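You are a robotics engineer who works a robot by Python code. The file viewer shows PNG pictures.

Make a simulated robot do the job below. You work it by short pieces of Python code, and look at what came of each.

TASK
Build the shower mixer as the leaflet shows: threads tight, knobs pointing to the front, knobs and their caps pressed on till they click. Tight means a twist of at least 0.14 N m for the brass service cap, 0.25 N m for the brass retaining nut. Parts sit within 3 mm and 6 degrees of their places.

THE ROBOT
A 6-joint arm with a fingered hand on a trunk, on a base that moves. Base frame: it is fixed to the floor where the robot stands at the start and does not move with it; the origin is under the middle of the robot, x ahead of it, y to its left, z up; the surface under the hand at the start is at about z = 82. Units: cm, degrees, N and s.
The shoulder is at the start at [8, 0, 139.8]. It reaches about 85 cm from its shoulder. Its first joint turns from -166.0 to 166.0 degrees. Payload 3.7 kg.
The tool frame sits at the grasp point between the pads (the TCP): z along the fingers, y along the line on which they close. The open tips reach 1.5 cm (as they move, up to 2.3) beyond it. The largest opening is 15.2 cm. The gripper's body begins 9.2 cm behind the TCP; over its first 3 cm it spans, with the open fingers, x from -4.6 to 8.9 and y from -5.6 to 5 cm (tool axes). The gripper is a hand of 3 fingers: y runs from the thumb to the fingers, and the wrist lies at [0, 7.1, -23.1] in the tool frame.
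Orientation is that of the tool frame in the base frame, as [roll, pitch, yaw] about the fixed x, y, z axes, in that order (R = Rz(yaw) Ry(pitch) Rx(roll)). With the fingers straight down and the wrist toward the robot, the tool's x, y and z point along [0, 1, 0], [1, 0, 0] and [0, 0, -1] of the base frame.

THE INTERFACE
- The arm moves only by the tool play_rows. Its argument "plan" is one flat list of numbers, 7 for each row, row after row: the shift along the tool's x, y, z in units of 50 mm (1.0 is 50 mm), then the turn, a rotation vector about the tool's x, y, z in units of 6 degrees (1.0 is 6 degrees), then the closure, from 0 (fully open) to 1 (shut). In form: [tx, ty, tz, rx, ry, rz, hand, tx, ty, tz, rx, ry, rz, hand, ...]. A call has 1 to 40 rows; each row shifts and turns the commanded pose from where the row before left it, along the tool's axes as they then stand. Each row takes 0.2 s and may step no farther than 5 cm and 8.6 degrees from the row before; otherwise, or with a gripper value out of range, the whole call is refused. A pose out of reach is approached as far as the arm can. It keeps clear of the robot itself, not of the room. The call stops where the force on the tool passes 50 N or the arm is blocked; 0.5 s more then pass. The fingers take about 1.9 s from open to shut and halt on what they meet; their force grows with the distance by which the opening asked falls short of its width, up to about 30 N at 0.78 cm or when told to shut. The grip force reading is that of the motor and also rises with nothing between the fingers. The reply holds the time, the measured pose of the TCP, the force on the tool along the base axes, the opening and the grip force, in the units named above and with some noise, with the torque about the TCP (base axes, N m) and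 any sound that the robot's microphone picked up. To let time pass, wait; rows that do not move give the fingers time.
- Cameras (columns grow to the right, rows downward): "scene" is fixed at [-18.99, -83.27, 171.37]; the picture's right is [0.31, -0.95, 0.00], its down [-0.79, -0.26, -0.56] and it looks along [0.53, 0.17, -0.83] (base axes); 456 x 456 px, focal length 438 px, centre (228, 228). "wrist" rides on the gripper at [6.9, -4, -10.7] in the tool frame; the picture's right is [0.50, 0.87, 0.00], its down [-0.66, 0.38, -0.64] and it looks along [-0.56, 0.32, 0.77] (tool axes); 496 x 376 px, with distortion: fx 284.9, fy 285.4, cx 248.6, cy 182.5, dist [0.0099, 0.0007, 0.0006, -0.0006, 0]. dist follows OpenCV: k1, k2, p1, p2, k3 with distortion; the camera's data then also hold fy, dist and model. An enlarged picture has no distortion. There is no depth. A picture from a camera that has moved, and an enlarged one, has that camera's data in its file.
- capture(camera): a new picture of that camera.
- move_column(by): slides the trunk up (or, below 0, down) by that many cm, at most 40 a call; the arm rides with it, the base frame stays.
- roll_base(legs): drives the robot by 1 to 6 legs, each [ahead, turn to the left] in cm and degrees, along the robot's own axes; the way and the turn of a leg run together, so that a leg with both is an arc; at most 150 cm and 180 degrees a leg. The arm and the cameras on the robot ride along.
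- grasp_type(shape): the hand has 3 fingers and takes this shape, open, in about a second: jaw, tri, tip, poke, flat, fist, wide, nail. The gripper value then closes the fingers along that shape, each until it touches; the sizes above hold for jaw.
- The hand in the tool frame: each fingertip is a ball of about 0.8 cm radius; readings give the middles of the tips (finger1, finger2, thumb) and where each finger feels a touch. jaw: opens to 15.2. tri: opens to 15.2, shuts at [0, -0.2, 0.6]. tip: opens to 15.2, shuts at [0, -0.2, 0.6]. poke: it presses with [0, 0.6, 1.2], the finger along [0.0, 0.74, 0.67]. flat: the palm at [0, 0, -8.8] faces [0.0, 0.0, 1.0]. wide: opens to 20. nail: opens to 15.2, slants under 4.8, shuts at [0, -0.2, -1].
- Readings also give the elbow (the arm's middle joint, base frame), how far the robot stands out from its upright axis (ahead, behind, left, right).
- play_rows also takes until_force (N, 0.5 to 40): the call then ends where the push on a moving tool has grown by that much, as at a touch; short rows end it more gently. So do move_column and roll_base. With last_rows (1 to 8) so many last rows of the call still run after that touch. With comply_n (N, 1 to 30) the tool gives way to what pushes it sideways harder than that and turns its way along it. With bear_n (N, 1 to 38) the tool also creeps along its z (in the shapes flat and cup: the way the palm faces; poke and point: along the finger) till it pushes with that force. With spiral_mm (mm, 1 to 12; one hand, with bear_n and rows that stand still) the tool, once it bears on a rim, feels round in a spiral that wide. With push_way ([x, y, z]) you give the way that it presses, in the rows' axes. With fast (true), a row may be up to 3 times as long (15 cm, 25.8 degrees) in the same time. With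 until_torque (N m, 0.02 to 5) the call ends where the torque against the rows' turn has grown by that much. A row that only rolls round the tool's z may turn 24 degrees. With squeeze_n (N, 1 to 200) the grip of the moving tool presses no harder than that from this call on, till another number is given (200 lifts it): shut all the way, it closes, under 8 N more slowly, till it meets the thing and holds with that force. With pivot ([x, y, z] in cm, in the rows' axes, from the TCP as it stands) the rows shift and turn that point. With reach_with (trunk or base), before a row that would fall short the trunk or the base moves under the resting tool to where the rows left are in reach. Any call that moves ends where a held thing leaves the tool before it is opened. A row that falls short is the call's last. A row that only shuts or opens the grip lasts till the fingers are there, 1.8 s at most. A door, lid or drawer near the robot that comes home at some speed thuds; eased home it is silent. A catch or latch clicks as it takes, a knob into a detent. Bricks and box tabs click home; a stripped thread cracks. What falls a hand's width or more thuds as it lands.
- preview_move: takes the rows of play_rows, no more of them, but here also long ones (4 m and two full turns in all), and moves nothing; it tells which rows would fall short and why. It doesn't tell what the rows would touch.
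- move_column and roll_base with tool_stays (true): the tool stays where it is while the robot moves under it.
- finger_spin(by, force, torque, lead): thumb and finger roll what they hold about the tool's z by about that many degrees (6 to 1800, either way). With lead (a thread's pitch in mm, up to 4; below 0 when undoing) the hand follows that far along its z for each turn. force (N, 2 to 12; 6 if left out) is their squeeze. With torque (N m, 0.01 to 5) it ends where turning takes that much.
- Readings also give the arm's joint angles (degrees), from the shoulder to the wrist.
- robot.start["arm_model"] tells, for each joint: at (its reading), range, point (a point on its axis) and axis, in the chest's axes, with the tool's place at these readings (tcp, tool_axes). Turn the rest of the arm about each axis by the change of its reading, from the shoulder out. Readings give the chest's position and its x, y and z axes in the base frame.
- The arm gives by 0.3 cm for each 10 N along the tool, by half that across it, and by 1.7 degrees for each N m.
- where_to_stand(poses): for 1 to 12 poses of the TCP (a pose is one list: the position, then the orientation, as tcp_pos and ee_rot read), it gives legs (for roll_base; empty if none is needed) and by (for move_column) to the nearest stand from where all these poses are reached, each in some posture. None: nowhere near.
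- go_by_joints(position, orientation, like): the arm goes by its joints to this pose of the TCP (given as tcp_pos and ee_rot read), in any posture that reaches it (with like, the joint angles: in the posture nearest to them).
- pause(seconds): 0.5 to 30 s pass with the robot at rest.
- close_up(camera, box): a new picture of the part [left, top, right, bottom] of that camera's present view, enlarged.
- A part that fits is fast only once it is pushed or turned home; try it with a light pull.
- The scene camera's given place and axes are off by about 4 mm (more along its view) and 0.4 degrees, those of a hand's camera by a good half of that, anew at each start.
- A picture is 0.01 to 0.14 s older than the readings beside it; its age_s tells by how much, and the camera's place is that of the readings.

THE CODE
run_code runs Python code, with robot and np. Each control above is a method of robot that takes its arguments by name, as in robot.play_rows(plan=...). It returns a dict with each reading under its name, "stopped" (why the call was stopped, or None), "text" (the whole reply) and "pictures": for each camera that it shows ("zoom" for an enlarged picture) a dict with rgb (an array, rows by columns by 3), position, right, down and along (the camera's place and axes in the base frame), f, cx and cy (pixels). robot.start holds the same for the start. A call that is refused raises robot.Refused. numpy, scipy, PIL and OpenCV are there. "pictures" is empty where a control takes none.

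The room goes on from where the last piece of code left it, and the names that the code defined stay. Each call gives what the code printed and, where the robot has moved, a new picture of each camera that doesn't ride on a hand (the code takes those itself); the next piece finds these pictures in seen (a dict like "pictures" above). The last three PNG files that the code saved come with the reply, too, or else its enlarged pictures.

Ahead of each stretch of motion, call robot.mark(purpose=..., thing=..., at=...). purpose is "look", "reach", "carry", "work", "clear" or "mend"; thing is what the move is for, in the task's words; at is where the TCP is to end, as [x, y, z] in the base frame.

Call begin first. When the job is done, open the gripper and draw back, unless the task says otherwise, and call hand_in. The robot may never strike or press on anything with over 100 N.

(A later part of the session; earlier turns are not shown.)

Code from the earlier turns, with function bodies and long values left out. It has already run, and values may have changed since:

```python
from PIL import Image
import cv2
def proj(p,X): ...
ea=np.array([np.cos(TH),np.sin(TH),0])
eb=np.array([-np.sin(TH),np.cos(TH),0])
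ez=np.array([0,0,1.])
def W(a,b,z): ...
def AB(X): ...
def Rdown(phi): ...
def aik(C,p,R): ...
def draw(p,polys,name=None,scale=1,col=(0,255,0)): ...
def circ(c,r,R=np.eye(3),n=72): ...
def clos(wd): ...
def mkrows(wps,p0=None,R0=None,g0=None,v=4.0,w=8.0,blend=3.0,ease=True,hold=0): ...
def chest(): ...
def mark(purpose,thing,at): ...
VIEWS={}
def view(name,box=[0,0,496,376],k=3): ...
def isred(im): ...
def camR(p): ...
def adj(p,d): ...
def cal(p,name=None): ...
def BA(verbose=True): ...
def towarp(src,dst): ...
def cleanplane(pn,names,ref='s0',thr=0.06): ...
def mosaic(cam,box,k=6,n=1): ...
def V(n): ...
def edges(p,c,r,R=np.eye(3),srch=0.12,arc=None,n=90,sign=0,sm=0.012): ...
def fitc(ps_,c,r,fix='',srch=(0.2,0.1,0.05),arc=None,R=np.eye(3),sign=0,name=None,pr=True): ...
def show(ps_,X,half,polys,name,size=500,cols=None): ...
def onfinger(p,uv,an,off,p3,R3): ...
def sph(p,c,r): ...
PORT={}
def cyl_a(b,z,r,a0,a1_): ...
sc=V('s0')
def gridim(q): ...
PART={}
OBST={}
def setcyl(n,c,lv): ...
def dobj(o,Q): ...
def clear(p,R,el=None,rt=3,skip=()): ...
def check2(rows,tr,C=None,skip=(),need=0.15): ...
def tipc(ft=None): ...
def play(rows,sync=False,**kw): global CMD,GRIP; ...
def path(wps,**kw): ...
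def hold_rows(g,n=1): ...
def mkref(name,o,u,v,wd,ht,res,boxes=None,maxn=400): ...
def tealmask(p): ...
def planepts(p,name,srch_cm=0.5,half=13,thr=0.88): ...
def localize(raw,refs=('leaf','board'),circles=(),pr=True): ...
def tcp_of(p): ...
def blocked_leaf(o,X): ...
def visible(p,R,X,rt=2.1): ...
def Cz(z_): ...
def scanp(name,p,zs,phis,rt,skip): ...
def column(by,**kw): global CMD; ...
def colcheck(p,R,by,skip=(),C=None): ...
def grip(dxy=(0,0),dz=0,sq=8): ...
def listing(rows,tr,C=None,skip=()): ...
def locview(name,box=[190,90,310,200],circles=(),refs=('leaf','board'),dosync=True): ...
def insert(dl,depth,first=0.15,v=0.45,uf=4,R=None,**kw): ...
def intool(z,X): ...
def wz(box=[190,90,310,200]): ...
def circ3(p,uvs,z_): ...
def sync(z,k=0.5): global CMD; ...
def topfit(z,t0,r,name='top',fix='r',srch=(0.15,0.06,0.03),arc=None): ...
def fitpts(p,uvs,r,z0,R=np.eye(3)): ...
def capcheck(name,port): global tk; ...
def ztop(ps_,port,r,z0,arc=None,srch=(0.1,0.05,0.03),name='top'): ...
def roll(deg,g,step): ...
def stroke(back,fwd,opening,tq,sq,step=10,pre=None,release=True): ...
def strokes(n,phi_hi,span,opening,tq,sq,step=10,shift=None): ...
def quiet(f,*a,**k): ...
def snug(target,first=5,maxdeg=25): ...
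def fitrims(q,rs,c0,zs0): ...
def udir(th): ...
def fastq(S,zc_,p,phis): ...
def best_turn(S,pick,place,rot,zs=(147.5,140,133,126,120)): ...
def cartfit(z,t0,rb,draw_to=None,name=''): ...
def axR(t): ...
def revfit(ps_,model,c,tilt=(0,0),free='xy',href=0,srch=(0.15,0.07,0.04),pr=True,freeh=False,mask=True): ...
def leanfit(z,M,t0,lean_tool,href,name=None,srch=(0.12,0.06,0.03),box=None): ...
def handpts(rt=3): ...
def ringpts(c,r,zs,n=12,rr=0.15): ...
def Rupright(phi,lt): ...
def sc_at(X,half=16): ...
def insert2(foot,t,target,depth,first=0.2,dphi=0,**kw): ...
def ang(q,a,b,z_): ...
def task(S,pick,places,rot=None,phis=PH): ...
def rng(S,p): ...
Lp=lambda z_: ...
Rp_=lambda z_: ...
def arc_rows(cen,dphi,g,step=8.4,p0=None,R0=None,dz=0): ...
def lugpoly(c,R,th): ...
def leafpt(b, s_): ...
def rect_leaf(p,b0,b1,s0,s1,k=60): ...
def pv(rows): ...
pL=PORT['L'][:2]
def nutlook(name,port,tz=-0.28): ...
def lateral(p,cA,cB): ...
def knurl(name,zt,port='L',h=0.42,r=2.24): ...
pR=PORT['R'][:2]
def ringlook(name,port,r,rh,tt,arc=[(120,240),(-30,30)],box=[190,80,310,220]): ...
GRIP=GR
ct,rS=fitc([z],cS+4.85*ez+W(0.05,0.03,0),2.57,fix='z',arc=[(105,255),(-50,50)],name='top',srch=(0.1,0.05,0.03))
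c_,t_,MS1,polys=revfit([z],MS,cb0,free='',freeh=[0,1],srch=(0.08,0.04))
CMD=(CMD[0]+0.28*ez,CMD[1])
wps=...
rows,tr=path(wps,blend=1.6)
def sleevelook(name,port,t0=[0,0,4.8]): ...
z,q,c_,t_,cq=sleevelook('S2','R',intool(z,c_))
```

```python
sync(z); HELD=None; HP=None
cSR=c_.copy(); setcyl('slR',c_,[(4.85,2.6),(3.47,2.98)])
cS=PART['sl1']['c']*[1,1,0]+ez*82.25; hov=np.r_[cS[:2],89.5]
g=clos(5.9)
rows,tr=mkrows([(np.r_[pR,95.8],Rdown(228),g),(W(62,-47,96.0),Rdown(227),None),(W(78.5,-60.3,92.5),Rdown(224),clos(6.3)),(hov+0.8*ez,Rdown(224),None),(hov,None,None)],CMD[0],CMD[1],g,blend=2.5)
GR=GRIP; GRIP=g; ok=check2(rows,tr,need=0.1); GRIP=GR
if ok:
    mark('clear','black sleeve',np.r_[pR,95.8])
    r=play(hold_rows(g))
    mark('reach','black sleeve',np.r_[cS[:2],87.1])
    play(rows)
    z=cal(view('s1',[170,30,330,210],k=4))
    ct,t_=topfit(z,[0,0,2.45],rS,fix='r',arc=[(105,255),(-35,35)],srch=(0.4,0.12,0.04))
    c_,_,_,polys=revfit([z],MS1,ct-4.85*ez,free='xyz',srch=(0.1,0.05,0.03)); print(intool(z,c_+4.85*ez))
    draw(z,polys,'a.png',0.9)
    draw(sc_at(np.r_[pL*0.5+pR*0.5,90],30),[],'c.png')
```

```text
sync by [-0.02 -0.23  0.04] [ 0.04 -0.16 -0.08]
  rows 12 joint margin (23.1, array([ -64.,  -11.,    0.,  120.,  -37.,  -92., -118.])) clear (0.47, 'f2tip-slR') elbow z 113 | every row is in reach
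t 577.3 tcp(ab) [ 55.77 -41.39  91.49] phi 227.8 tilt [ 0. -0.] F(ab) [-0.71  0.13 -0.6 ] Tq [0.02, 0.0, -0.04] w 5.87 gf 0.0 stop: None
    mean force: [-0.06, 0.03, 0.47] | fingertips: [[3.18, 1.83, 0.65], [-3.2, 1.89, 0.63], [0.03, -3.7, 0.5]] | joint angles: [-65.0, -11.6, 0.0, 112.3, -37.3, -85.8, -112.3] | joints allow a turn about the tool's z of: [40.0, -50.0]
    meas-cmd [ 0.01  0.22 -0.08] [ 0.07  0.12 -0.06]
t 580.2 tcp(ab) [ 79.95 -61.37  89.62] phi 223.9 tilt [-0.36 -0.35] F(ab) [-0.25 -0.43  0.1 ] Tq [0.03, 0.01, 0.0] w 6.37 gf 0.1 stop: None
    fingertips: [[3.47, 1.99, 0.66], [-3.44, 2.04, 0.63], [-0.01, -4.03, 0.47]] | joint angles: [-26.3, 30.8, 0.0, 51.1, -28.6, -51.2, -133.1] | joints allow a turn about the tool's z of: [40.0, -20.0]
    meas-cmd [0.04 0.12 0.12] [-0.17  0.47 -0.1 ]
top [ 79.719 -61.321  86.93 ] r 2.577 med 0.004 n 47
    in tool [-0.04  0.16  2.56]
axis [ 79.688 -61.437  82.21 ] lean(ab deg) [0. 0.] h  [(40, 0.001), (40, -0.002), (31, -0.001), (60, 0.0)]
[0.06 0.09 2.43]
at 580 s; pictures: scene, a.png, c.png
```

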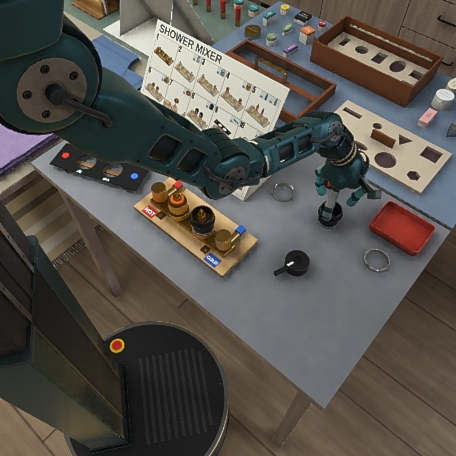

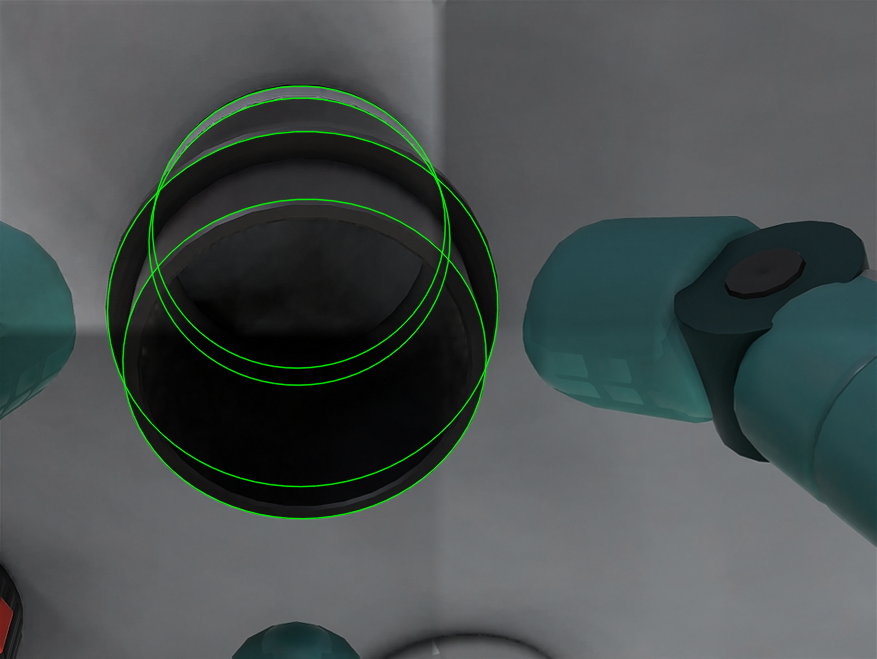

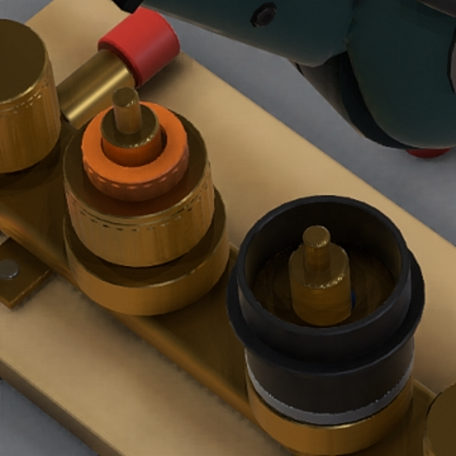

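```python
_=view('s1f',k=3)
dl=CMD[1]@np.array([0.06,0.05,0])
rows,tr=path([(CMD[0]+dl-2.45*ez,None,None)],v=1.2)
r=play(rows,until_force=4)
z=wz([170,50,330,230]); p_,R_=tcp_of(z); c_,_,_,polys=revfit([z],MS1,p_-4.85*ez,free='xyz',srch=(0.12,0.06,0.03)); t_=intool(z,c_+4.85*ez); print(t_)
draw(z,polys,'b.png')
if np.linalg.norm(t_[:2])<0.35 and abs(t_[2])<0.25 and not r['stopped']:
    r=grip(dxy=t_[:2]+[0.03,-0.02],dz=0,sq=10); r=play(hold_rows(1.0,1))
    z=cal(view('s1g',[170,50,330,230],k=4)); p_,R_=tcp_of(z)
    c_,t_,_,polys=revfit([z],MS1,p_-4.8*ez,free='xyzuv',srch=(0.1,0.05,0.03)); print(intool(z,c_)); draw(z,polys,'a.png',0.8)
```

```text
t 581.8 tcp(ab) [ 79.79 -61.47  86.93] phi 223.9 tilt [-0.36 -0.35] F(ab) [ 0.54  0.02 -0.3 ] Tq [0.01, 0.04, 0.03] w 6.37 gf 0.0 stop: None
    fingertips: [[3.47, 1.99, 0.66], [-3.44, 2.04, 0.63], [-0.01, -4.03, 0.47]] | joint angles: [-26.1, 33.0, 0.0, 40.9, -32.2, -44.3, -127.9] | joints allow a turn about the tool's z of: [20.0, -20.0]
    meas-cmd [-0.05  0.02 -0.12] [-0.17  0.47 -0.1 ]
axis [ 79.706 -61.676  82.195] lean(ab deg) [0. 0.] h  [(1, -0.007), (33, 0.001), (31, -0.002), (35, -0.001)]
[ 0.06 -0.04 -0.04]
t 583.2 tcp(ab) [ 79.81 -61.46  86.92] phi 223.9 tilt [-0.36 -0.35] F(ab) [0.61 0.59 0.2 ] Tq [-0.01, 0.02, 0.0] w 4.75 gf 10.1 stop: None
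    fingertips: [[2.7, 1.56, 0.7], [-2.64, 1.59, 0.56], [-0.04, -3.16, 0.68]] | touch: [[2.22, 1.25, 0.56], [-2.27, 1.27, 0.63], [0.09, -2.49, 0.65]] | joint angles: [-26.1, 33.0, 0.0, 40.9, -32.2, -44.3, -127.9] | joints allow a turn about the tool's z of: [20.0, -20.0]
    meas-cmd [-0.    0.13 -0.13] [-0.17  0.47 -0.1 ]
    tips (array([ 0.02, -0.04,  0.65]), np.float64(3.120523060149782))
t 583.5 tcp(ab) [ 79.8  -61.47  86.91] phi 223.9 tilt [-0.36 -0.35] F(ab) [-0.78  0.53 -0.2 ] Tq [0.02, 0.01, 0.04] w 4.72 gf 9.8 stop: None
    mean force: [-0.6, 0.29, -0.05] | fingertips: [[2.7, 1.56, 0.7], [-2.64, 1.59, 0.56], [-0.04, -3.16, 0.68]] | touch: [[2.14, 1.36, 0.59], [-2.26, 1.14, 0.73], [0.11, -2.54, 0.61]] | joint angles: [-26.1, 33.0, 0.0, 40.9, -32.2, -44.3, -127.9] | joints allow a turn about the tool's z of: [20.0, -20.0]
    meas-cmd [-0.01  0.13 -0.14] [-0.17  0.47 -0.1 ]
axis [ 79.658 -61.706  82.185] lean(ab deg) [0.53 1.89] h  [(34, -0.0), (27, 0.002), (35, 0.001)]
[ 0.08 -0.01  4.8 ]
at 584 s; pictures: scene, b.png, a.png
```

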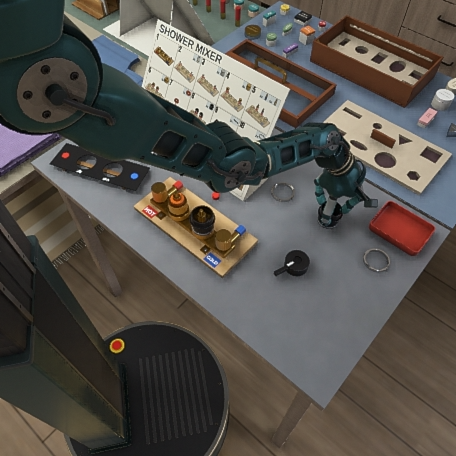

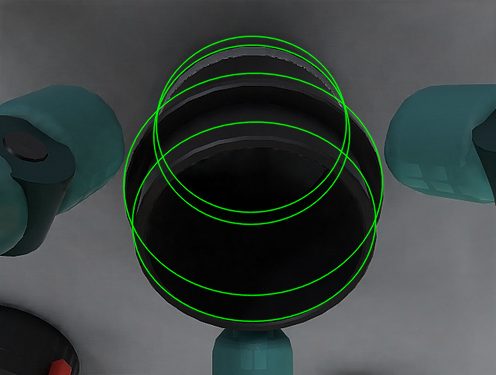

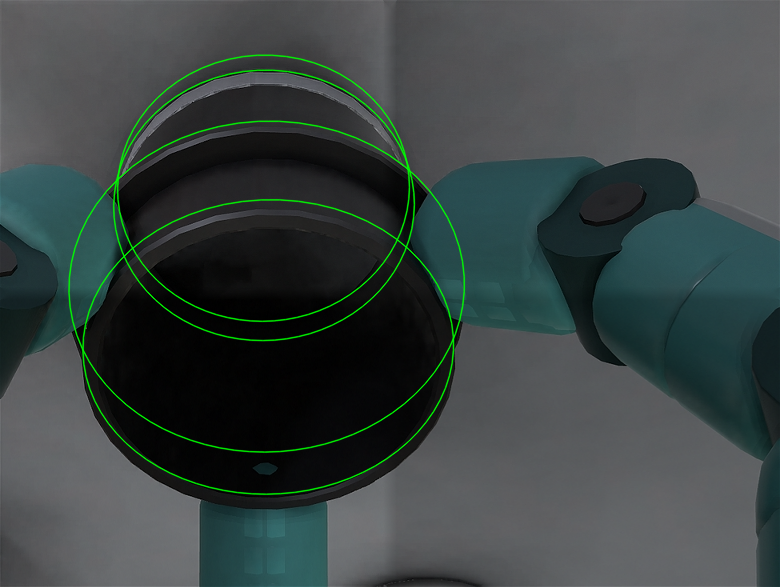

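```python
for t0 in ([-0.03,0.03,4.55],):
    c_,t_,_,polys=revfit([z],MS1,p_+R_@np.array(t0),free='xyzuv',srch=(0.08,0.05,0.03)); print(intool(z,c_)); draw(z,polys,'a.png',0.9)
tS=intool(z,c_)
```

```text
axis [ 79.716 -61.464  82.4  ] lean(ab deg) [-0.2  -1.23] h  [(40, -0.002), (40, 0.005), (24, -0.0), (48, 0.001)]
[-0.13  0.12  4.58]
at 584 s; pictures: a.png
```

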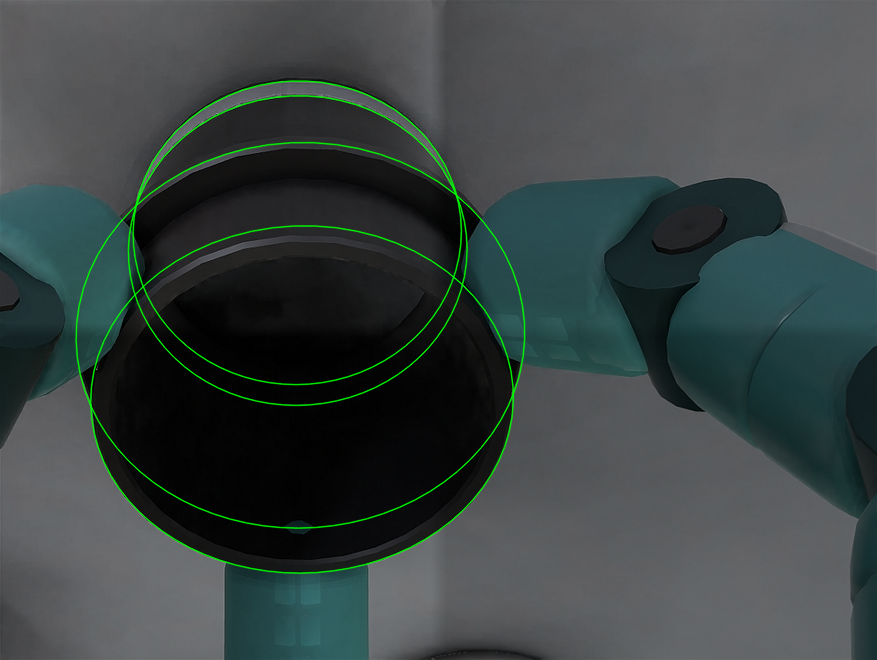

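```python
OBST.pop('sl1',None); HELD=3.15; HP=ringpts([0,0],2.62,[4.6,3.1,1.4,0.0])
wps=[(CMD[0]+2*ez,None,None),(W(69,-50,95.0),Rdown(230),None),(W(59,-37.5,98.9),Rdown(238),None),(np.r_[pL,98.8],Rdown(240),None),(np.r_[pL,95.2],Rdown(240),None)]
rows,tr=path(wps,blend=1.6)
listing(rows,tr,skip=('table',)); ok=check2(rows,tr,skip=('table',),need=0.4)
if ok:
    mark('carry','black sleeve',np.r_[pL,91.4])
    r=play(rows)
    z,q,c_,t_,cq=sleevelook('S3','L',[-0.1,0.1,4.55])
```

```text
[ 79.81 -61.6   88.26] 224 m 40 [  48.  -48. -132.] (4.89, 'thtip-tray')
[ 78.12 -59.78  89.98] 225 m 36 [  63.  -56. -136.] (6.86, 'held-ring1')
[ 75.65 -57.13  91.34] 226 m 34 [  76.  -63. -138.] (5.72, 'held-ring1')
[ 73.17 -54.48  92.7 ] 228 m 34 [  86.  -68. -138.] (6.04, 'held-ring1')
[ 70.7  -51.82  94.07] 229 m 34 [  95.  -74. -138.] (6.26, 'f2tip-leaflet')
[ 68.26 -49.08  95.28] 231 m 35 [ 103.  -78. -137.] (5.93, 'held-coldpipe')
[ 65.91 -46.14  96.2 ] 232 m 33 [ 109.  -82. -135.] (5.79, 'held-slR')
[ 63.56 -43.2   97.12] 234 m 28 [ 113.  -87. -133.] (2.93, 'held-slR')
[ 61.21 -40.26  98.04] 236 m 24 [ 118.  -91. -130.] (1.86, 'held-slR')
[ 58.84 -37.31  98.82] 238 m 19 [ 120.  -96. -127.] (2.36, 'held-cream')
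[ 56.39 -34.38  98.77] 240 m 16 [ 121.  -99. -122.] (1.46, 'held-cream')
[ 55.69 -33.53  96.41] 240 m 19 [ 117.  -96. -117.] (1.21, 'held-orange')
[ 55.69 -33.53  95.2 ] 240 m 21 [ 115.  -94. -116.] (0.68, 'held-nutL')
  rows 13 joint margin (16.0, array([ -77.,   -4.,    0.,  121.,  -38.,  -99., -122.])) clear (0.68, 'held-nutL') elbow z 113 | every row is in reach
t 586.6 tcp(ab) [ 55.64 -33.44  95.17] phi 240.1 tilt [-0.05 -0.09] F(ab) [-0.41 -0.07 -0.3 ] Tq [0.05, 0.0, -0.04] w 4.8 gf 10.4 stop: None
    fingertips: [[2.74, 1.5, 0.56], [-2.64, 1.59, 0.56], [-0.01, -3.08, 0.49]] | touch: [[2.17, 1.38, 0.64], [-2.3, 1.19, 0.64], [0.15, -2.47, 0.46]] | joint angles: [-79.4, -5.5, 0.0, 114.6, -37.8, -93.8, -115.9] | joints allow a turn about the tool's z of: [30.0, -50.0]
    meas-cmd [-0.05  0.1  -0.03] [-0.06  0.08  0.1 ]
loc d [-0.012  0.008  0.069 -0.024 -0.009 -0.025] sd [0.073 0.057 0.041 0.075 0.129 0.099] [(86, 0.004)]
axis [ 55.672 -33.449  90.55 ] lean(ab deg) [-0.6   0.05] h  [(40, 0.005), (38, -0.006), (31, -0.003), (63, 0.001)]
axis [ 55.677 -33.469  90.55 ] lean(ab deg) [-0.6   0.05] h  [(54, 0.009), (51, -0.008)]
foot-port wrist [-0.02  0.09] scene [-0.01  0.07] z 90.5503489603137 in tool [-0.14  0.07  4.62]
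at 587 s; pictures: scene, a.png, b.png
```

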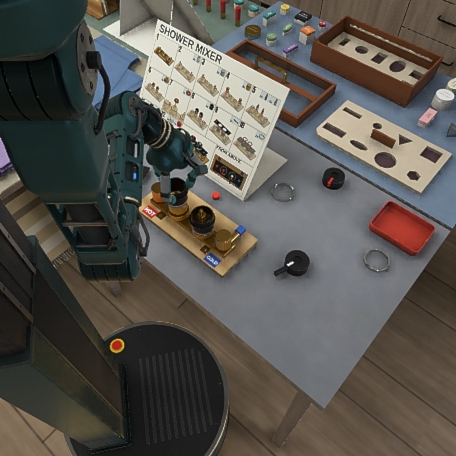

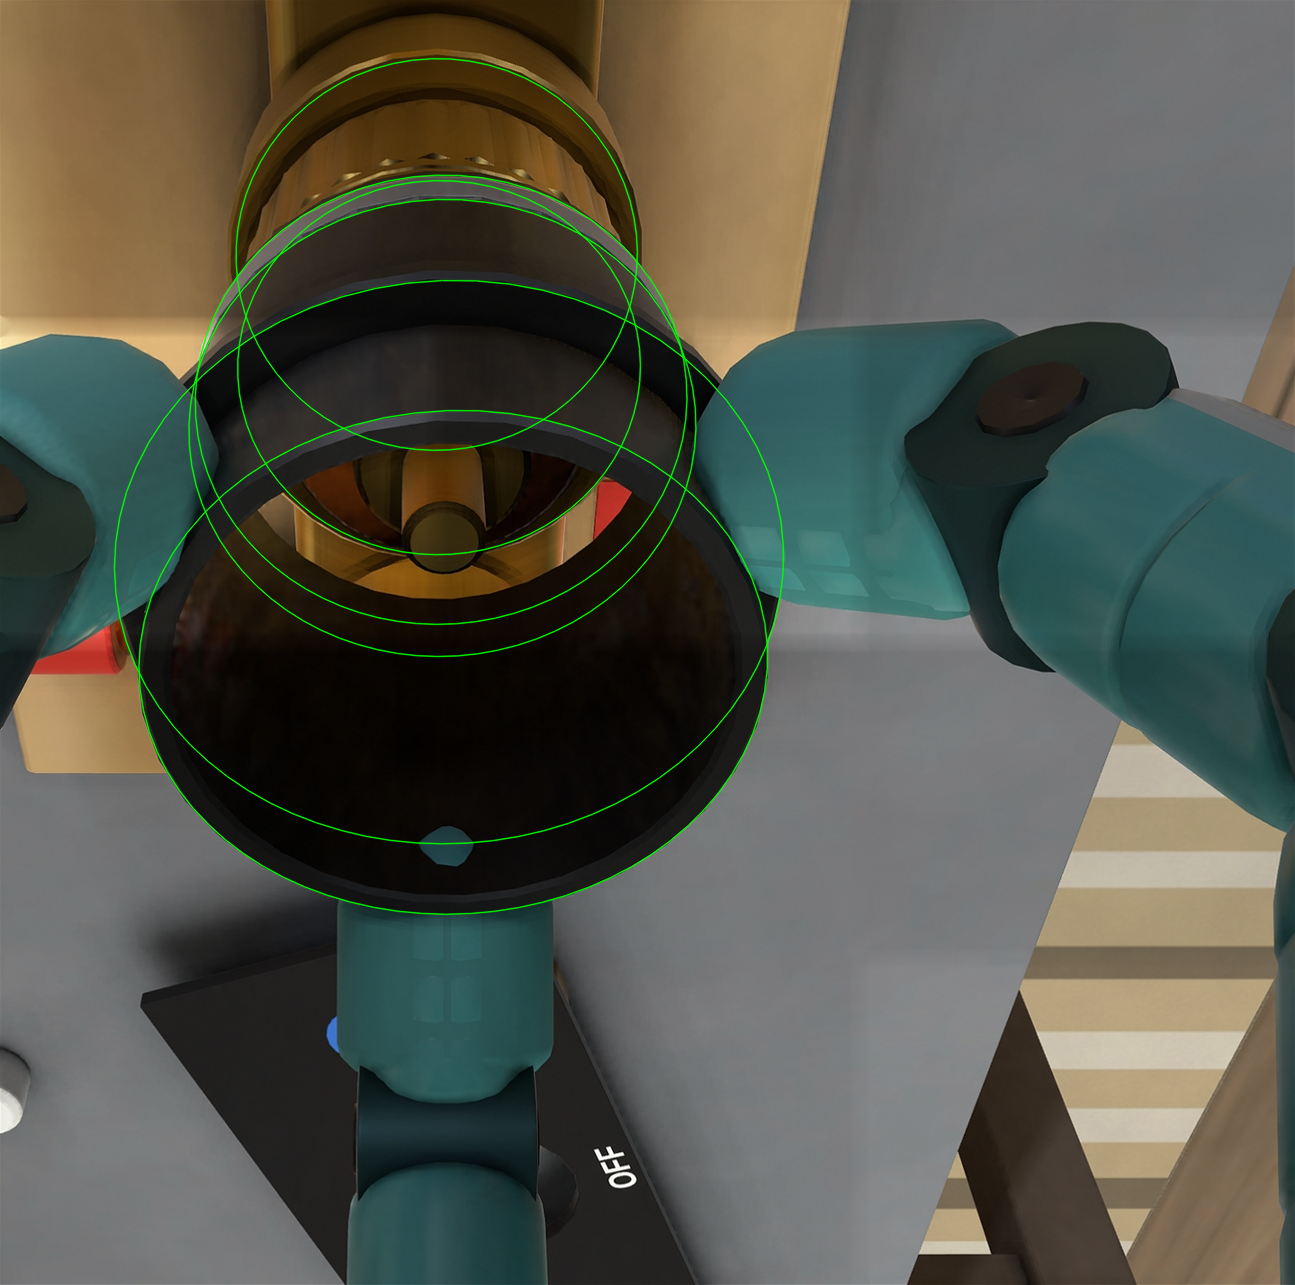

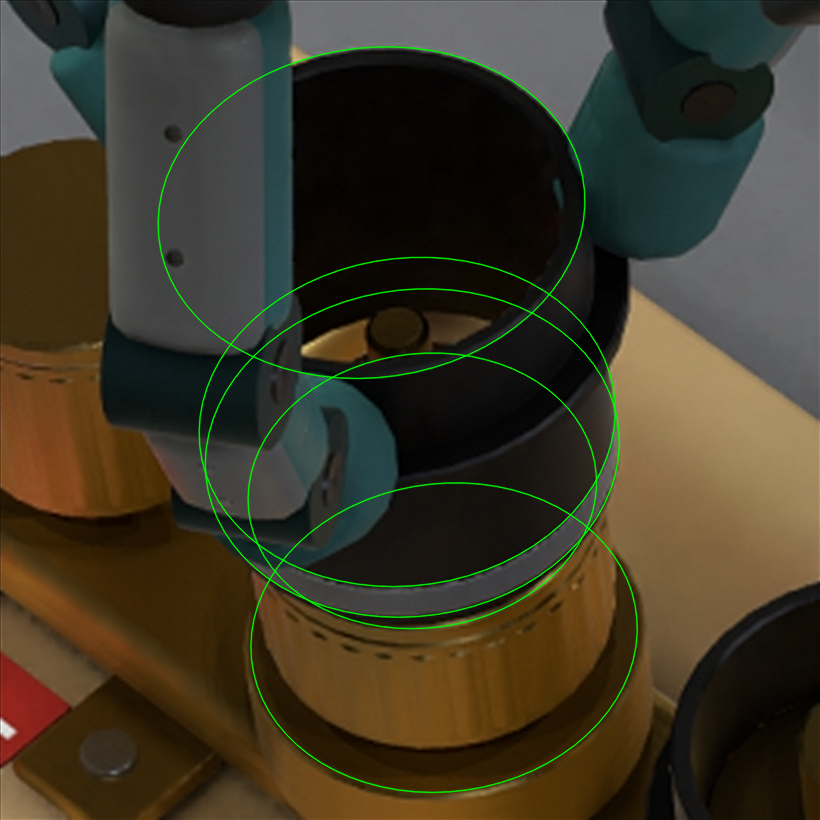

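```python
r=insert(W(0.02,-0.06,0),4.0,first=0.15,v=0.45,uf=3.5)
z,q,c_,t_,cq=sleevelook('S4','L',intool(z,c_))
```

```text
shift [ 0.02 -0.06  0.  ] rows 1 9
t 589.4 tcp(ab) [ 55.79 -33.45  91.57] phi 240.1 tilt [-0.09  0.05] F(ab) [0.5  0.11 1.  ] Tq [0.0, 0.04, -0.02] w 4.81 gf 10.0 stop: stopped in row 10: the force on the tool changed by as much as was asked; the commanded pose now lies on the row's line, as far along as the tool got
    fingertips: [[2.74, 1.5, 0.56], [-2.64, 1.59, 0.56], [-0.01, -3.08, 0.49]] | touch: [[2.23, 1.39, 0.71], [-2.34, 1.16, 0.69], [0.13, -2.51, 0.49]] | joint angles: [-79.2, -6.2, 0.0, 107.2, -37.6, -87.2, -111.1] | joints allow a turn about the tool's z of: [40.0, -50.0] | stopped in row 10: the force on the tool changed by as much as was asked; the commanded pose now lies on the row's line, as far along as the tool got
    meas-cmd [0.08 0.14 0.37] [0.08 0.06 0.1 ]
loc d [-0.027 -0.008 -0.061  0.001 -0.125 -0.081] sd [0.073 0.044 0.043 0.078 0.135 0.078] [(30, 0.003), (2, 0.009)]
axis [ 55.662 -33.458  86.89 ] lean(ab deg) [-0.03  0.08] h  [(40, 0.004), (40, -0.013), (31, -0.003), (66, 0.002)]
axis [ 55.718 -33.457  86.89 ] lean(ab deg) [-0.03  0.08] h  [(55, 0.006), (50, -0.01)]
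foot-port wrist [-0.03  0.08] scene [0.03 0.08] z 86.89008826197318 in tool [-0.11  0.09  4.61]
at 589 s; pictures: scene, a.png, b.png
```

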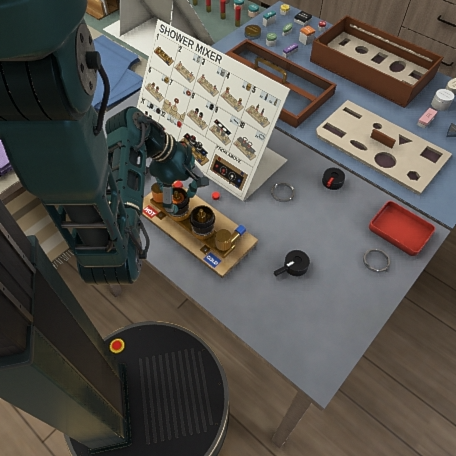

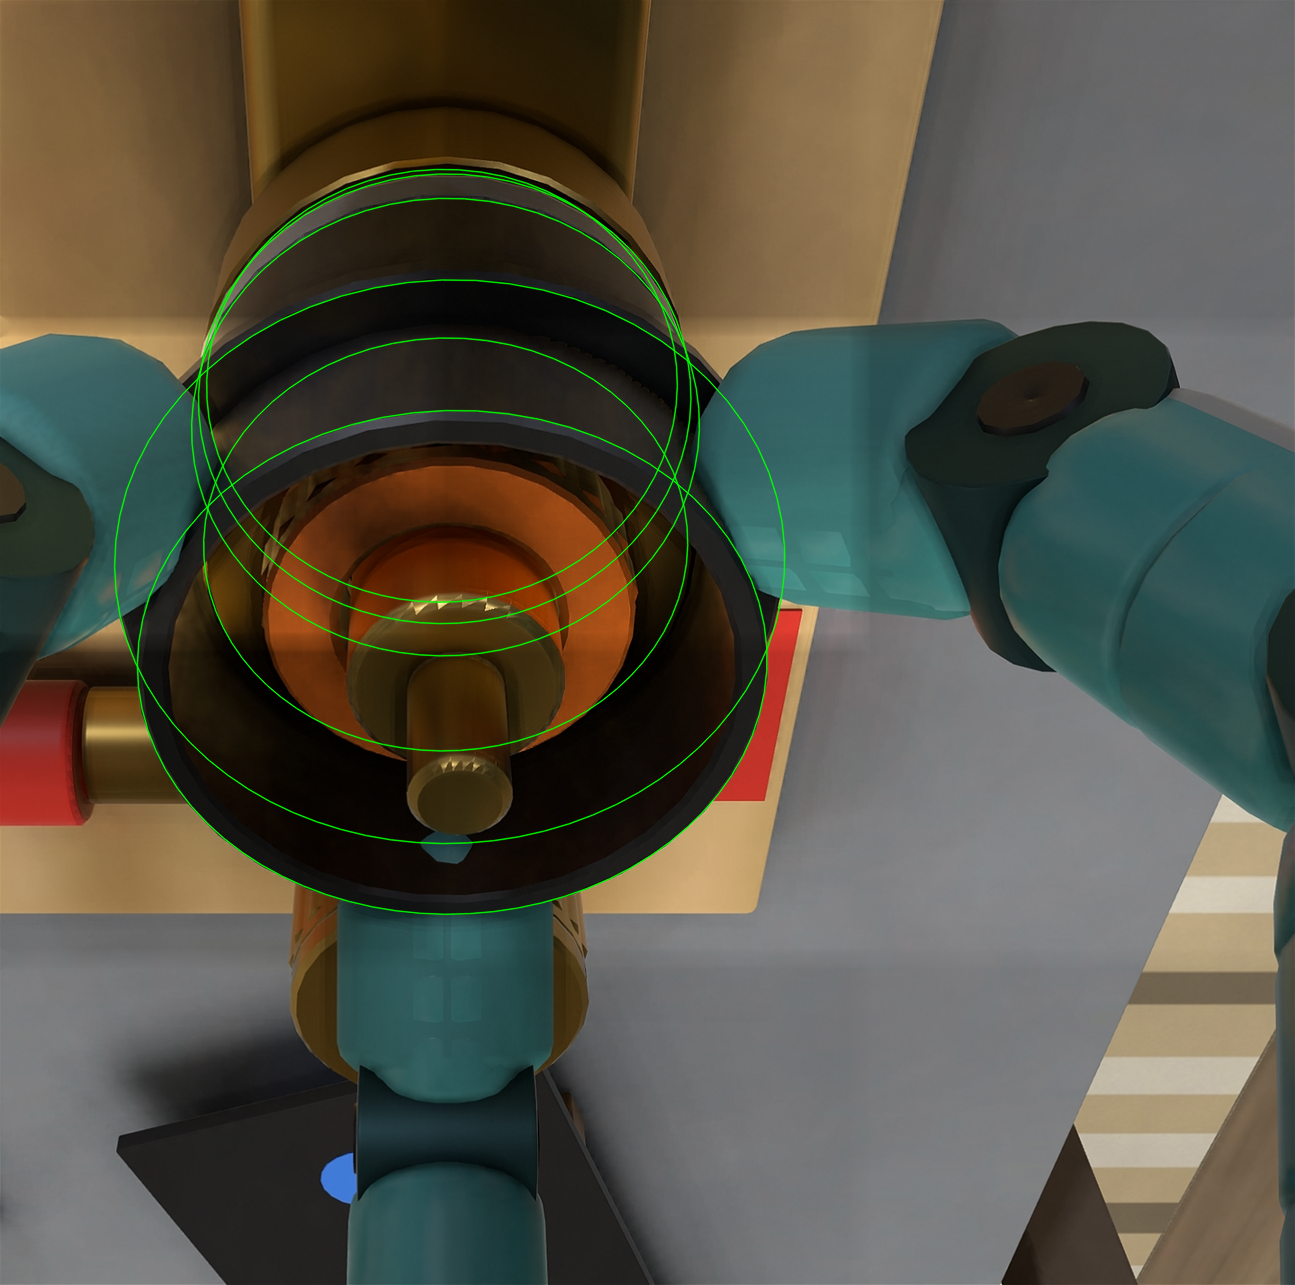

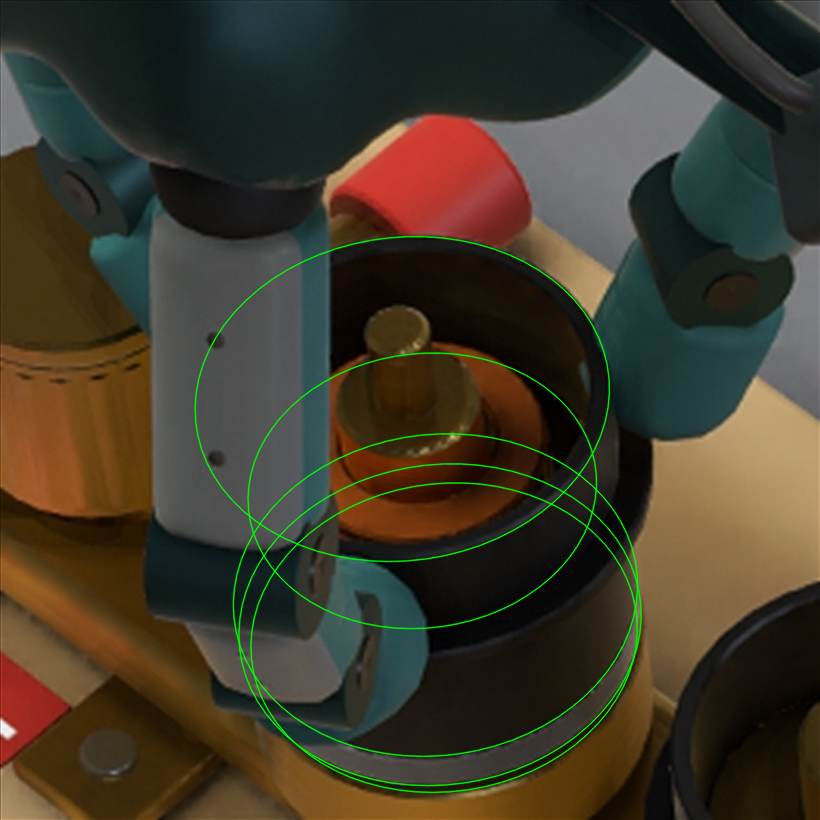

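```python
cSL=c_.copy(); zS4=z
def rect_top(p,a0,a1,b0,b1,zz,k=40):
    aa=np.linspace(a1,a0,int((a1-a0)*k)); bb=np.linspace(b1,b0,int((b1-b0)*k))
    B,A=np.meshgrid(bb,aa); X=A[...,None]*ea+B[...,None]*eb+zz*ez
    uv=proj(p,X.reshape(-1,3)).reshape(*B.shape,2).astype(np.float32)
    return cv2.remap(np.ascontiguousarray(p['rgb']),uv[...,0],uv[...,1],cv2.INTER_CUBIC)
def locd(name):
    full=VIEWS[name]; d=localize(full,refs=('leaf','board')); return adj(cal(full),d)
gam=lambda im,g=0.55:(255*(im/255.)**g).astype(np.uint8)
vL=locd('L1f')
Image.fromarray(gam(rect_top(vL,42,64,-22,10,84.0,36))).save('a.png')
Image.fromarray(gam(rect_top(sc,42,64,-22,10,84.0,36))).save('b.png')
```

```text
loc d [-0.056 -0.056 -0.099 -0.244 -0.083  0.029] sd [0.036 0.031 0.021 0.04  0.064 0.051] [(190, 0.003)]
at 589 s; pictures: a.png, b.png
```

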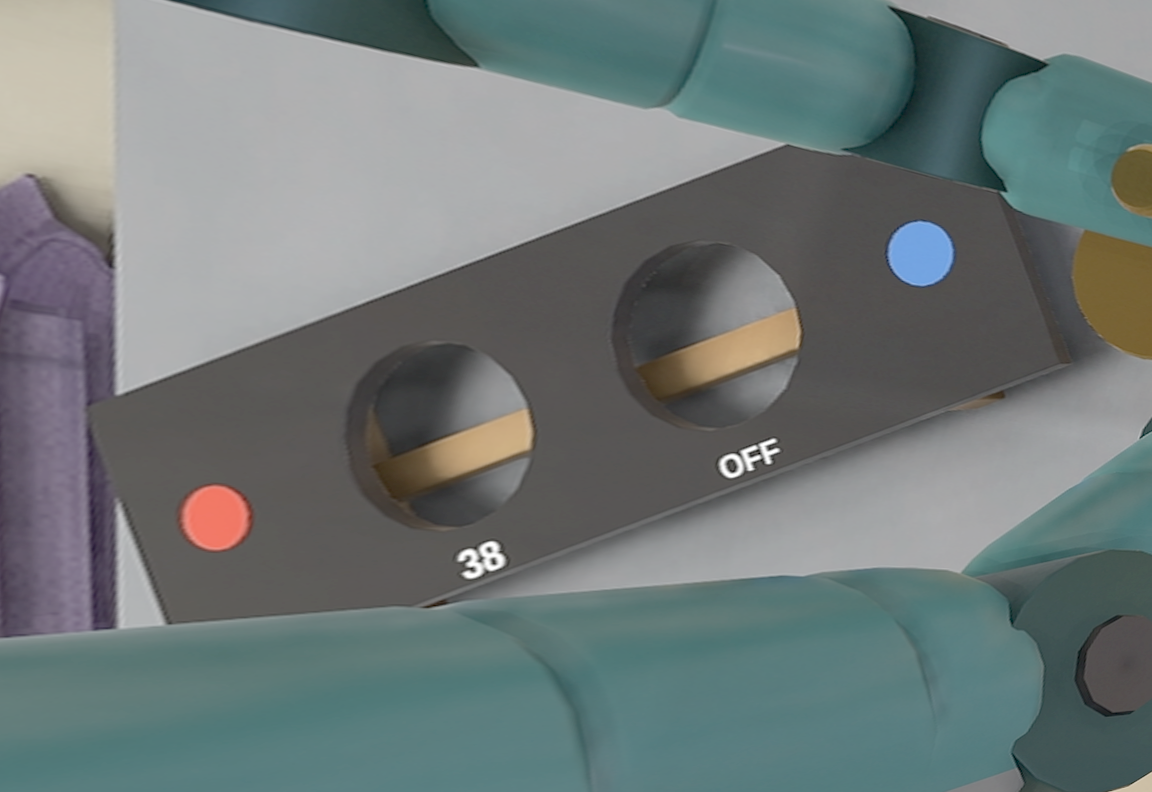

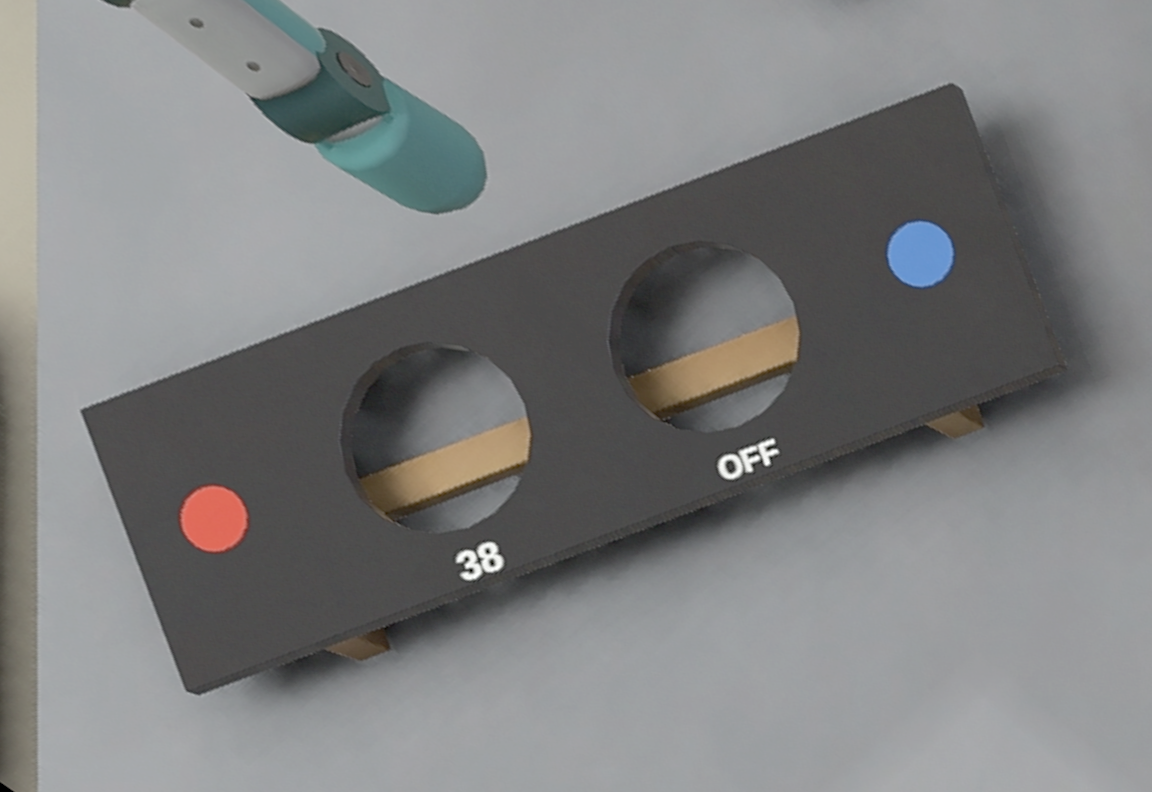

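```python
vs=[sc,vL,locd('L2f'),locd('O1f'),locd('O2f')]
px=lambda u,v: W(64-v/36,10-u/36,84.0)
dR,_=fitc(vs[:2],px(214,518),0.92,name='red dot',srch=(0.15,0.08,0.04))
dB,_=fitc(vs,px(920,254),0.92,name='blue dot',srch=(0.15,0.08,0.04))
zP=84.0
for p in vs[:2]:
    hL,rL_=fitc([p],np.r_[px(436,437)[:2],zP],2.64,fix='z',name='hole L',srch=(0.1,0.05,0.03))
    hR,rR_=fitc([p],np.r_[px(704,336)[:2],zP],2.64,fix='z',name='hole R',srch=(0.1,0.05,0.03))
    print(np.linalg.norm(hL-hR))
d=AB(dR-dB); print(np.linalg.norm(d),np.degrees(np.arctan2(d[1],d[0])),AB((dR+dB)/2))
for u,v in [(81,410),(953,83),(1058,361),(186,689)]:
    X=px(u,v)-(dR+dB)/2; ux=(dR-dB)/np.linalg.norm(dR-dB); print(round(X@ux,2),round(X@np.cross(ux,ez),2))
```

```text
loc d [ 0.015 -0.043  0.124 -0.167 -0.012 -0.105] sd [0.047 0.034 0.028 0.046 0.087 0.064] [(148, 0.003), (2, 0.039)]
loc d [ 0.003 -0.011  0.068 -0.083 -0.127 -0.076] sd [0.046 0.036 0.026 0.046 0.079 0.058] [(160, 0.004)]
loc d [ 0.045  0.003 -0.061 -0.087 -0.061 -0.074] sd [0.05  0.031 0.026 0.043 0.087 0.054] [(142, 0.004), (2, 0.017)]
red dot [49.6    4.108 83.961] r 0.911 med 0.000 n 180
blue dot [ 56.954 -15.575  84.001] r 0.903 med 0.001 n 432
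hole L [51.843 -2.079 84.   ] r 2.639 med 0.000 n 74
hole R [54.649 -9.556 84.   ] r 2.640 med 0.000 n 76
7.986343690334385
hole L [51.881 -2.144 84.   ] r 2.630 med 0.000 n 84
hole R [54.676 -9.595 84.   ] r 2.636 med 0.000 n 76
7.95794080566463
21.01206361040355 110.48827234601077 [53.28 -5.73 83.98]
12.86 4.1
-13.01 4.13
-13.03 -4.13
12.84 -4.18
at 589 s; pictures: none, as the robot has not moved
```

```python
qL=sc_at(np.r_[pL,89.5],20); qR=sc_at(np.r_[pR,89.5],20)
Mq=[(MS1[0][0],2.6,[(-60,70)],-1),(MS1[1][0],2.6,[(-60,70)],1),(4.85,rS,[(100,200)],0)]
cLq,_,_,p1=revfit([qL],Mq,np.r_[cSL[:2],86.85],free='xy',srch=(0.12,0.06,0.04))
cRq,_,_,p2=revfit([qR],Mq,np.r_[cSR[:2],86.85],free='xy',srch=(0.12,0.06,0.04))
d=AB(cLq-cRq); print(d,np.linalg.norm(d))
sL,_=fitc([qL],np.r_[pL,93.07],0.4,fix='zr',arc=[(70,290)],name='stemL',srch=(0.12,0.05,0.03))
sR,_=fitc([qR],np.r_[pR,93.07],0.4,fix='zr',arc=[(70,290)],name='stemR',srch=(0.12,0.05,0.03))
draw(qL,p1,'a.png',1.5); draw(qR,p2,'b.png',1.5)
```

```text
axis [ 55.709 -33.438  86.85 ] lean(ab deg) [0. 0.] h  [(53, 0.015), (48, -0.007), (39, 0.005)]
axis [ 55.743 -41.55   86.85 ] lean(ab deg) [0. 0.] h  [(57, 0.009), (57, -0.004), (44, 0.006)]
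[-0.03  8.11  0.  ] 8.111967580127537
stemL [ 55.685 -33.503  93.07 ] r 0.400 med 0.002 n 55
stemR [ 55.677 -41.434  93.07 ] r 0.400 med 0.001 n 55
at 589 s; pictures: a.png, b.png
```

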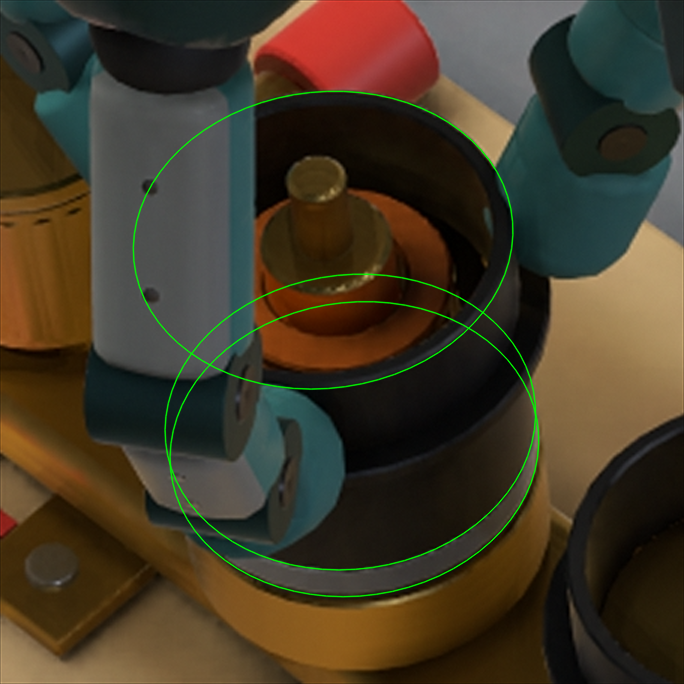

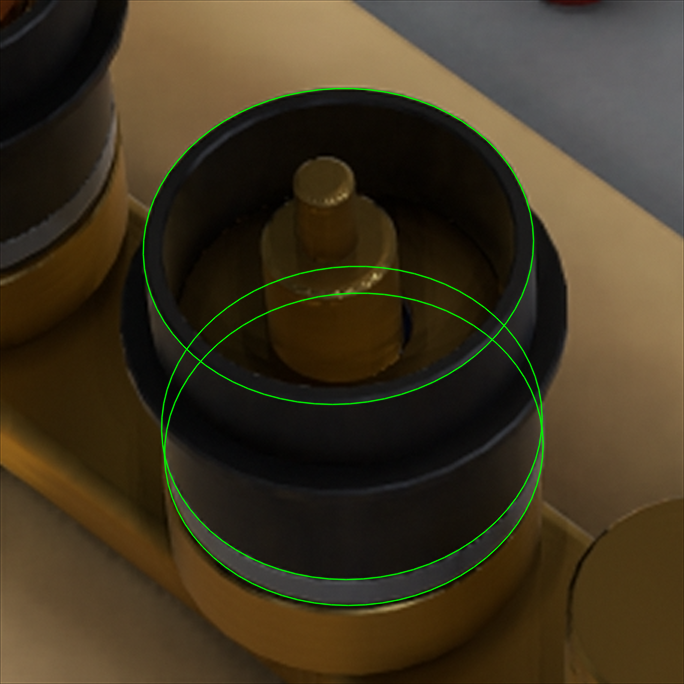

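```python
rows,tr=path([(CMD[0]+W(0.0,-0.12,0.02),None,None)],ease=False)
r=play(rows)
def spacing():
    qL=sc_at(np.r_[pL,89.5],20); qR=sc_at(np.r_[pR,89.5],20)
    cLq,_,_,p1=revfit([qL],Mq,np.r_[pL,86.85],free='xy',srch=(0.12,0.06,0.04))
    cRq,_,_,p2=revfit([qR],Mq,np.r_[cSR[:2],86.85],free='xy',srch=(0.12,0.06,0.04))
    d=AB(cLq-cRq); print(d,np.linalg.norm(d)); draw(qL,p1,'a.png',1.2); return cLq,cRq
cLq,cRq=spacing()
```

```text
t 589.8 tcp(ab) [ 55.87 -33.64  91.46] phi 240.1 tilt [-0.14 -0.04] F(ab) [-0.33  0.51  1.1 ] Tq [0.03, 0.0, -0.04] w 4.81 gf 10.1 stop: None
    fingertips: [[2.74, 1.5, 0.56], [-2.64, 1.59, 0.56], [-0.01, -3.08, 0.49]] | touch: [[2.18, 1.56, 0.65], [-2.25, 1.22, 0.68], [0.14, -2.49, 0.51]] | joint angles: [-79.0, -6.3, 0.0, 107.4, -37.6, -87.2, -111.2] | joints allow a turn about the tool's z of: [40.0, -50.0]
    meas-cmd [ 0.08 -0.07 -0.13] [-0.06  0.08 -0.  ]
axis [ 55.685 -33.541  86.85 ] lean(ab deg) [0. 0.] h  [(52, 0.015), (49, -0.007), (39, 0.005)]
axis [ 55.743 -41.55   86.85 ] lean(ab deg) [0. 0.] h  [(57, 0.009), (57, -0.004), (44, 0.006)]
[-0.06  8.01  0.  ] 8.009334261829204
at 590 s; pictures: scene, a.png
```

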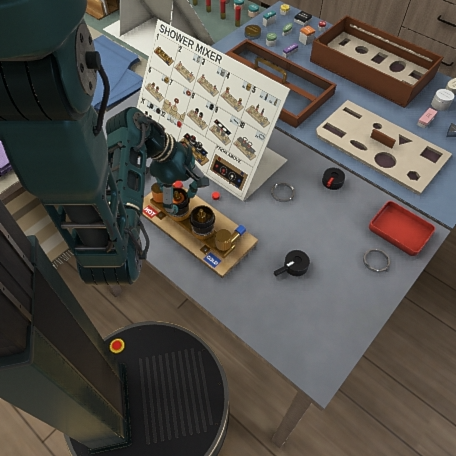

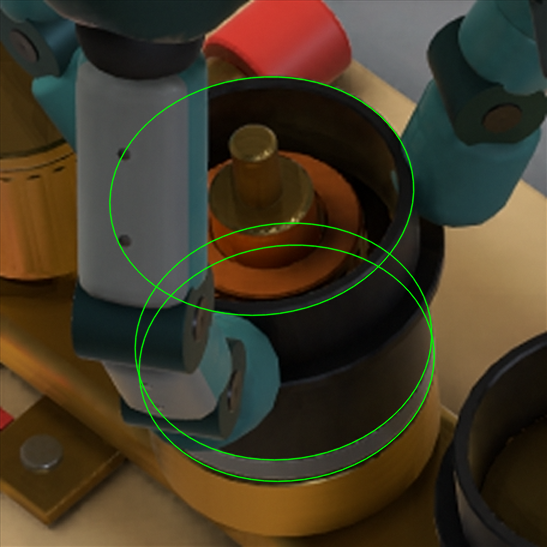

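```python
HELD=None; HP=None
setcyl('slL',np.r_[cLq[:2],86.85],[(4.85,2.6),(3.47,2.98)])
CMD=(tcp_of(zS4)[0]+W(0,-0.11,0),CMD[1])
PC=W(53.28,-5.78,84.0); TH=290.5
Rp=Rdown(TH); pgP=np.r_[(PC+1.6*Rp[:,1])[:2],84.25]; print(AB(pgP))
hov=np.r_[pgP[:2],86.3]
g=clos(5.9)
rows,tr=mkrows([(np.r_[pL,96.0],Rdown(242),g),(W(54.5,-25,96.0),Rdown(258),clos(8.5)),(W(52,-8,90.5),Rdown(287),clos(13.6)),(hov+1.0*ez,Rp,None),(hov,None,None)],CMD[0],CMD[1],g,blend=2.5)
GR=GRIP; GRIP=g; listing(rows,tr); ok=check2(rows,tr,need=0.1); GRIP=GR
pPl=np.r_[((cLq+cRq)/2+1.6*Rdown(270.4)[:,1])[:2],90.7]; print(AB(pPl))
r2,t2=mkrows([(pgP,None,None),(pgP+3*ez,None,None),(W(53,-14,95.3),Rdown(283),None),(np.r_[pPl[:2],95.3],Rdown(270.4),None),(pPl,None,None)],*tr[-1],g)
print(pv(np.vstack([rows,r2]))); print([round(aik(chest(),*t)[1]) for t in t2])
```

```text
[54.27 -7.03 84.25]
[ 55.69 -33.7   91.6 ] 243 m 29 [ 108.  -86. -113.] (0.19, 'f2tip-slL')
[ 55.69 -33.69  91.88] 249 m 33 [ 110.  -82. -120.] (0.31, 'f2tip-slL')
[ 55.69 -33.68  92.2 ] 257 m 35 [ 112.  -78. -127.] (0.32, 'f2tip-slL')
[ 55.69 -33.66  92.52] 265 m 33 [ 114.  -74. -136.] (0.36, 'f2tip-slL')
[ 55.69 -33.65  92.83] 273 m 27 [ 115.  -70. -145.] (0.47, 'f2tip-slL')
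[ 55.69 -33.64  93.15] 280 m 17 [ 117.  -68. -155.] (0.65, 'f2tip-slL')
[ 55.69 -33.63  93.47] 288 m 7 [ 118.  -66. -165.] (0.87, 'f2tip-slL')
[ 55.69 -33.62  93.78] 296 m -4 [ 119.  -65. -176.] (1.11, 'f2tip-slL')
[ 55.69 -33.61  94.1 ] 304 m -1 [119. -66. 173.] (1.37, 'thtip-slL')
[ 55.69 -33.59  94.42] 311 m 9 [119. -68. 163.] (1.64, 'thtip-slL')
[ 55.69 -33.58  94.73] 319 m 19 [120. -72. 153.] (1.92, 'thtip-slL')
[ 55.69 -33.57  95.05] 327 m 27 [119. -76. 145.] (2.21, 'thtip-slL')
[ 55.69 -33.56  95.37] 334 m 28 [119. -80. 137.] (2.5, 'thtip-slL')
[ 55.69 -33.55  95.68] 342 m 28 [119. -85. 129.] (2.8, 'thtip-slL')
[ 55.6  -32.92  95.95] 350 m 25 [118. -90. 124.] (2.94, 'f1tip-slL')
[ 55.16 -29.71  96.  ] 357 m 25 [115. -90. 123.] (3.01, 'f1tip-slL')
[ 54.62 -25.89  95.92] 4 m 25 [111. -90. 123.] (4.5, 'f1tip-slL')
[ 54.09 -22.19  95.09] 11 m 26 [105. -89. 121.] (4.84, 'f1tip-hotvalve')
[ 53.55 -18.55  93.91] 17 m 29 [ 98. -86. 118.] (5.95, 'f2tip-hotvalve')
[ 53.02 -14.91  92.73] 23 m 31 [ 89. -84. 114.] (7.23, 'f1tip-plate')
[ 52.48 -11.26  91.56] 29 m 33 [ 79. -82. 109.] (6.06, 'f1tip-plate')
[52.42 -8.1  90.05] 35 m 37 [ 66. -78. 102.] (4.55, 'f1tip-plate')
[54.14 -7.09 87.46] 38 m 42 [ 49. -73.  92.] (1.96, 'f1tip-plate')
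[54.27 -7.03 86.3 ] 38 m 41 [ 43. -70.  89.] (0.8, 'f1tip-plate')
  rows 24 joint margin (-4.0, array([ -67.,  -13.,    0.,  119.,   -3.,  -65., -176.])) clear (0.19, 'f2tip-slL') elbow z 113 | would fall short: row 9, 10, 11, 12, 13, 14, 15, 16, 17, 18, 19, 20, 21, 22, 23 (row 9: joint 6 at its end (1 is at the shoulder); short by 0.3 cm and 7.0 degrees; another posture of the arm reaches the last pose; with reach_with the robot looks for a place from which the rows are in reach)
[ 56.22 -39.06  90.7 ]
would fall short: row 9, 10, 11, 12, 13, 14, 15, 16, 17, 18, 19, 20, 21, 22, 23, 34, 35, 36, 37 (row 9: joint 6 at its end (1 is at the shoulder); short by 0.3 cm and 7.0
[34, 42, 36, 29, 24, 21, 18, 15, 12, 8, 4, 3, 7, 8]
at 590 s; pictures: scene
```

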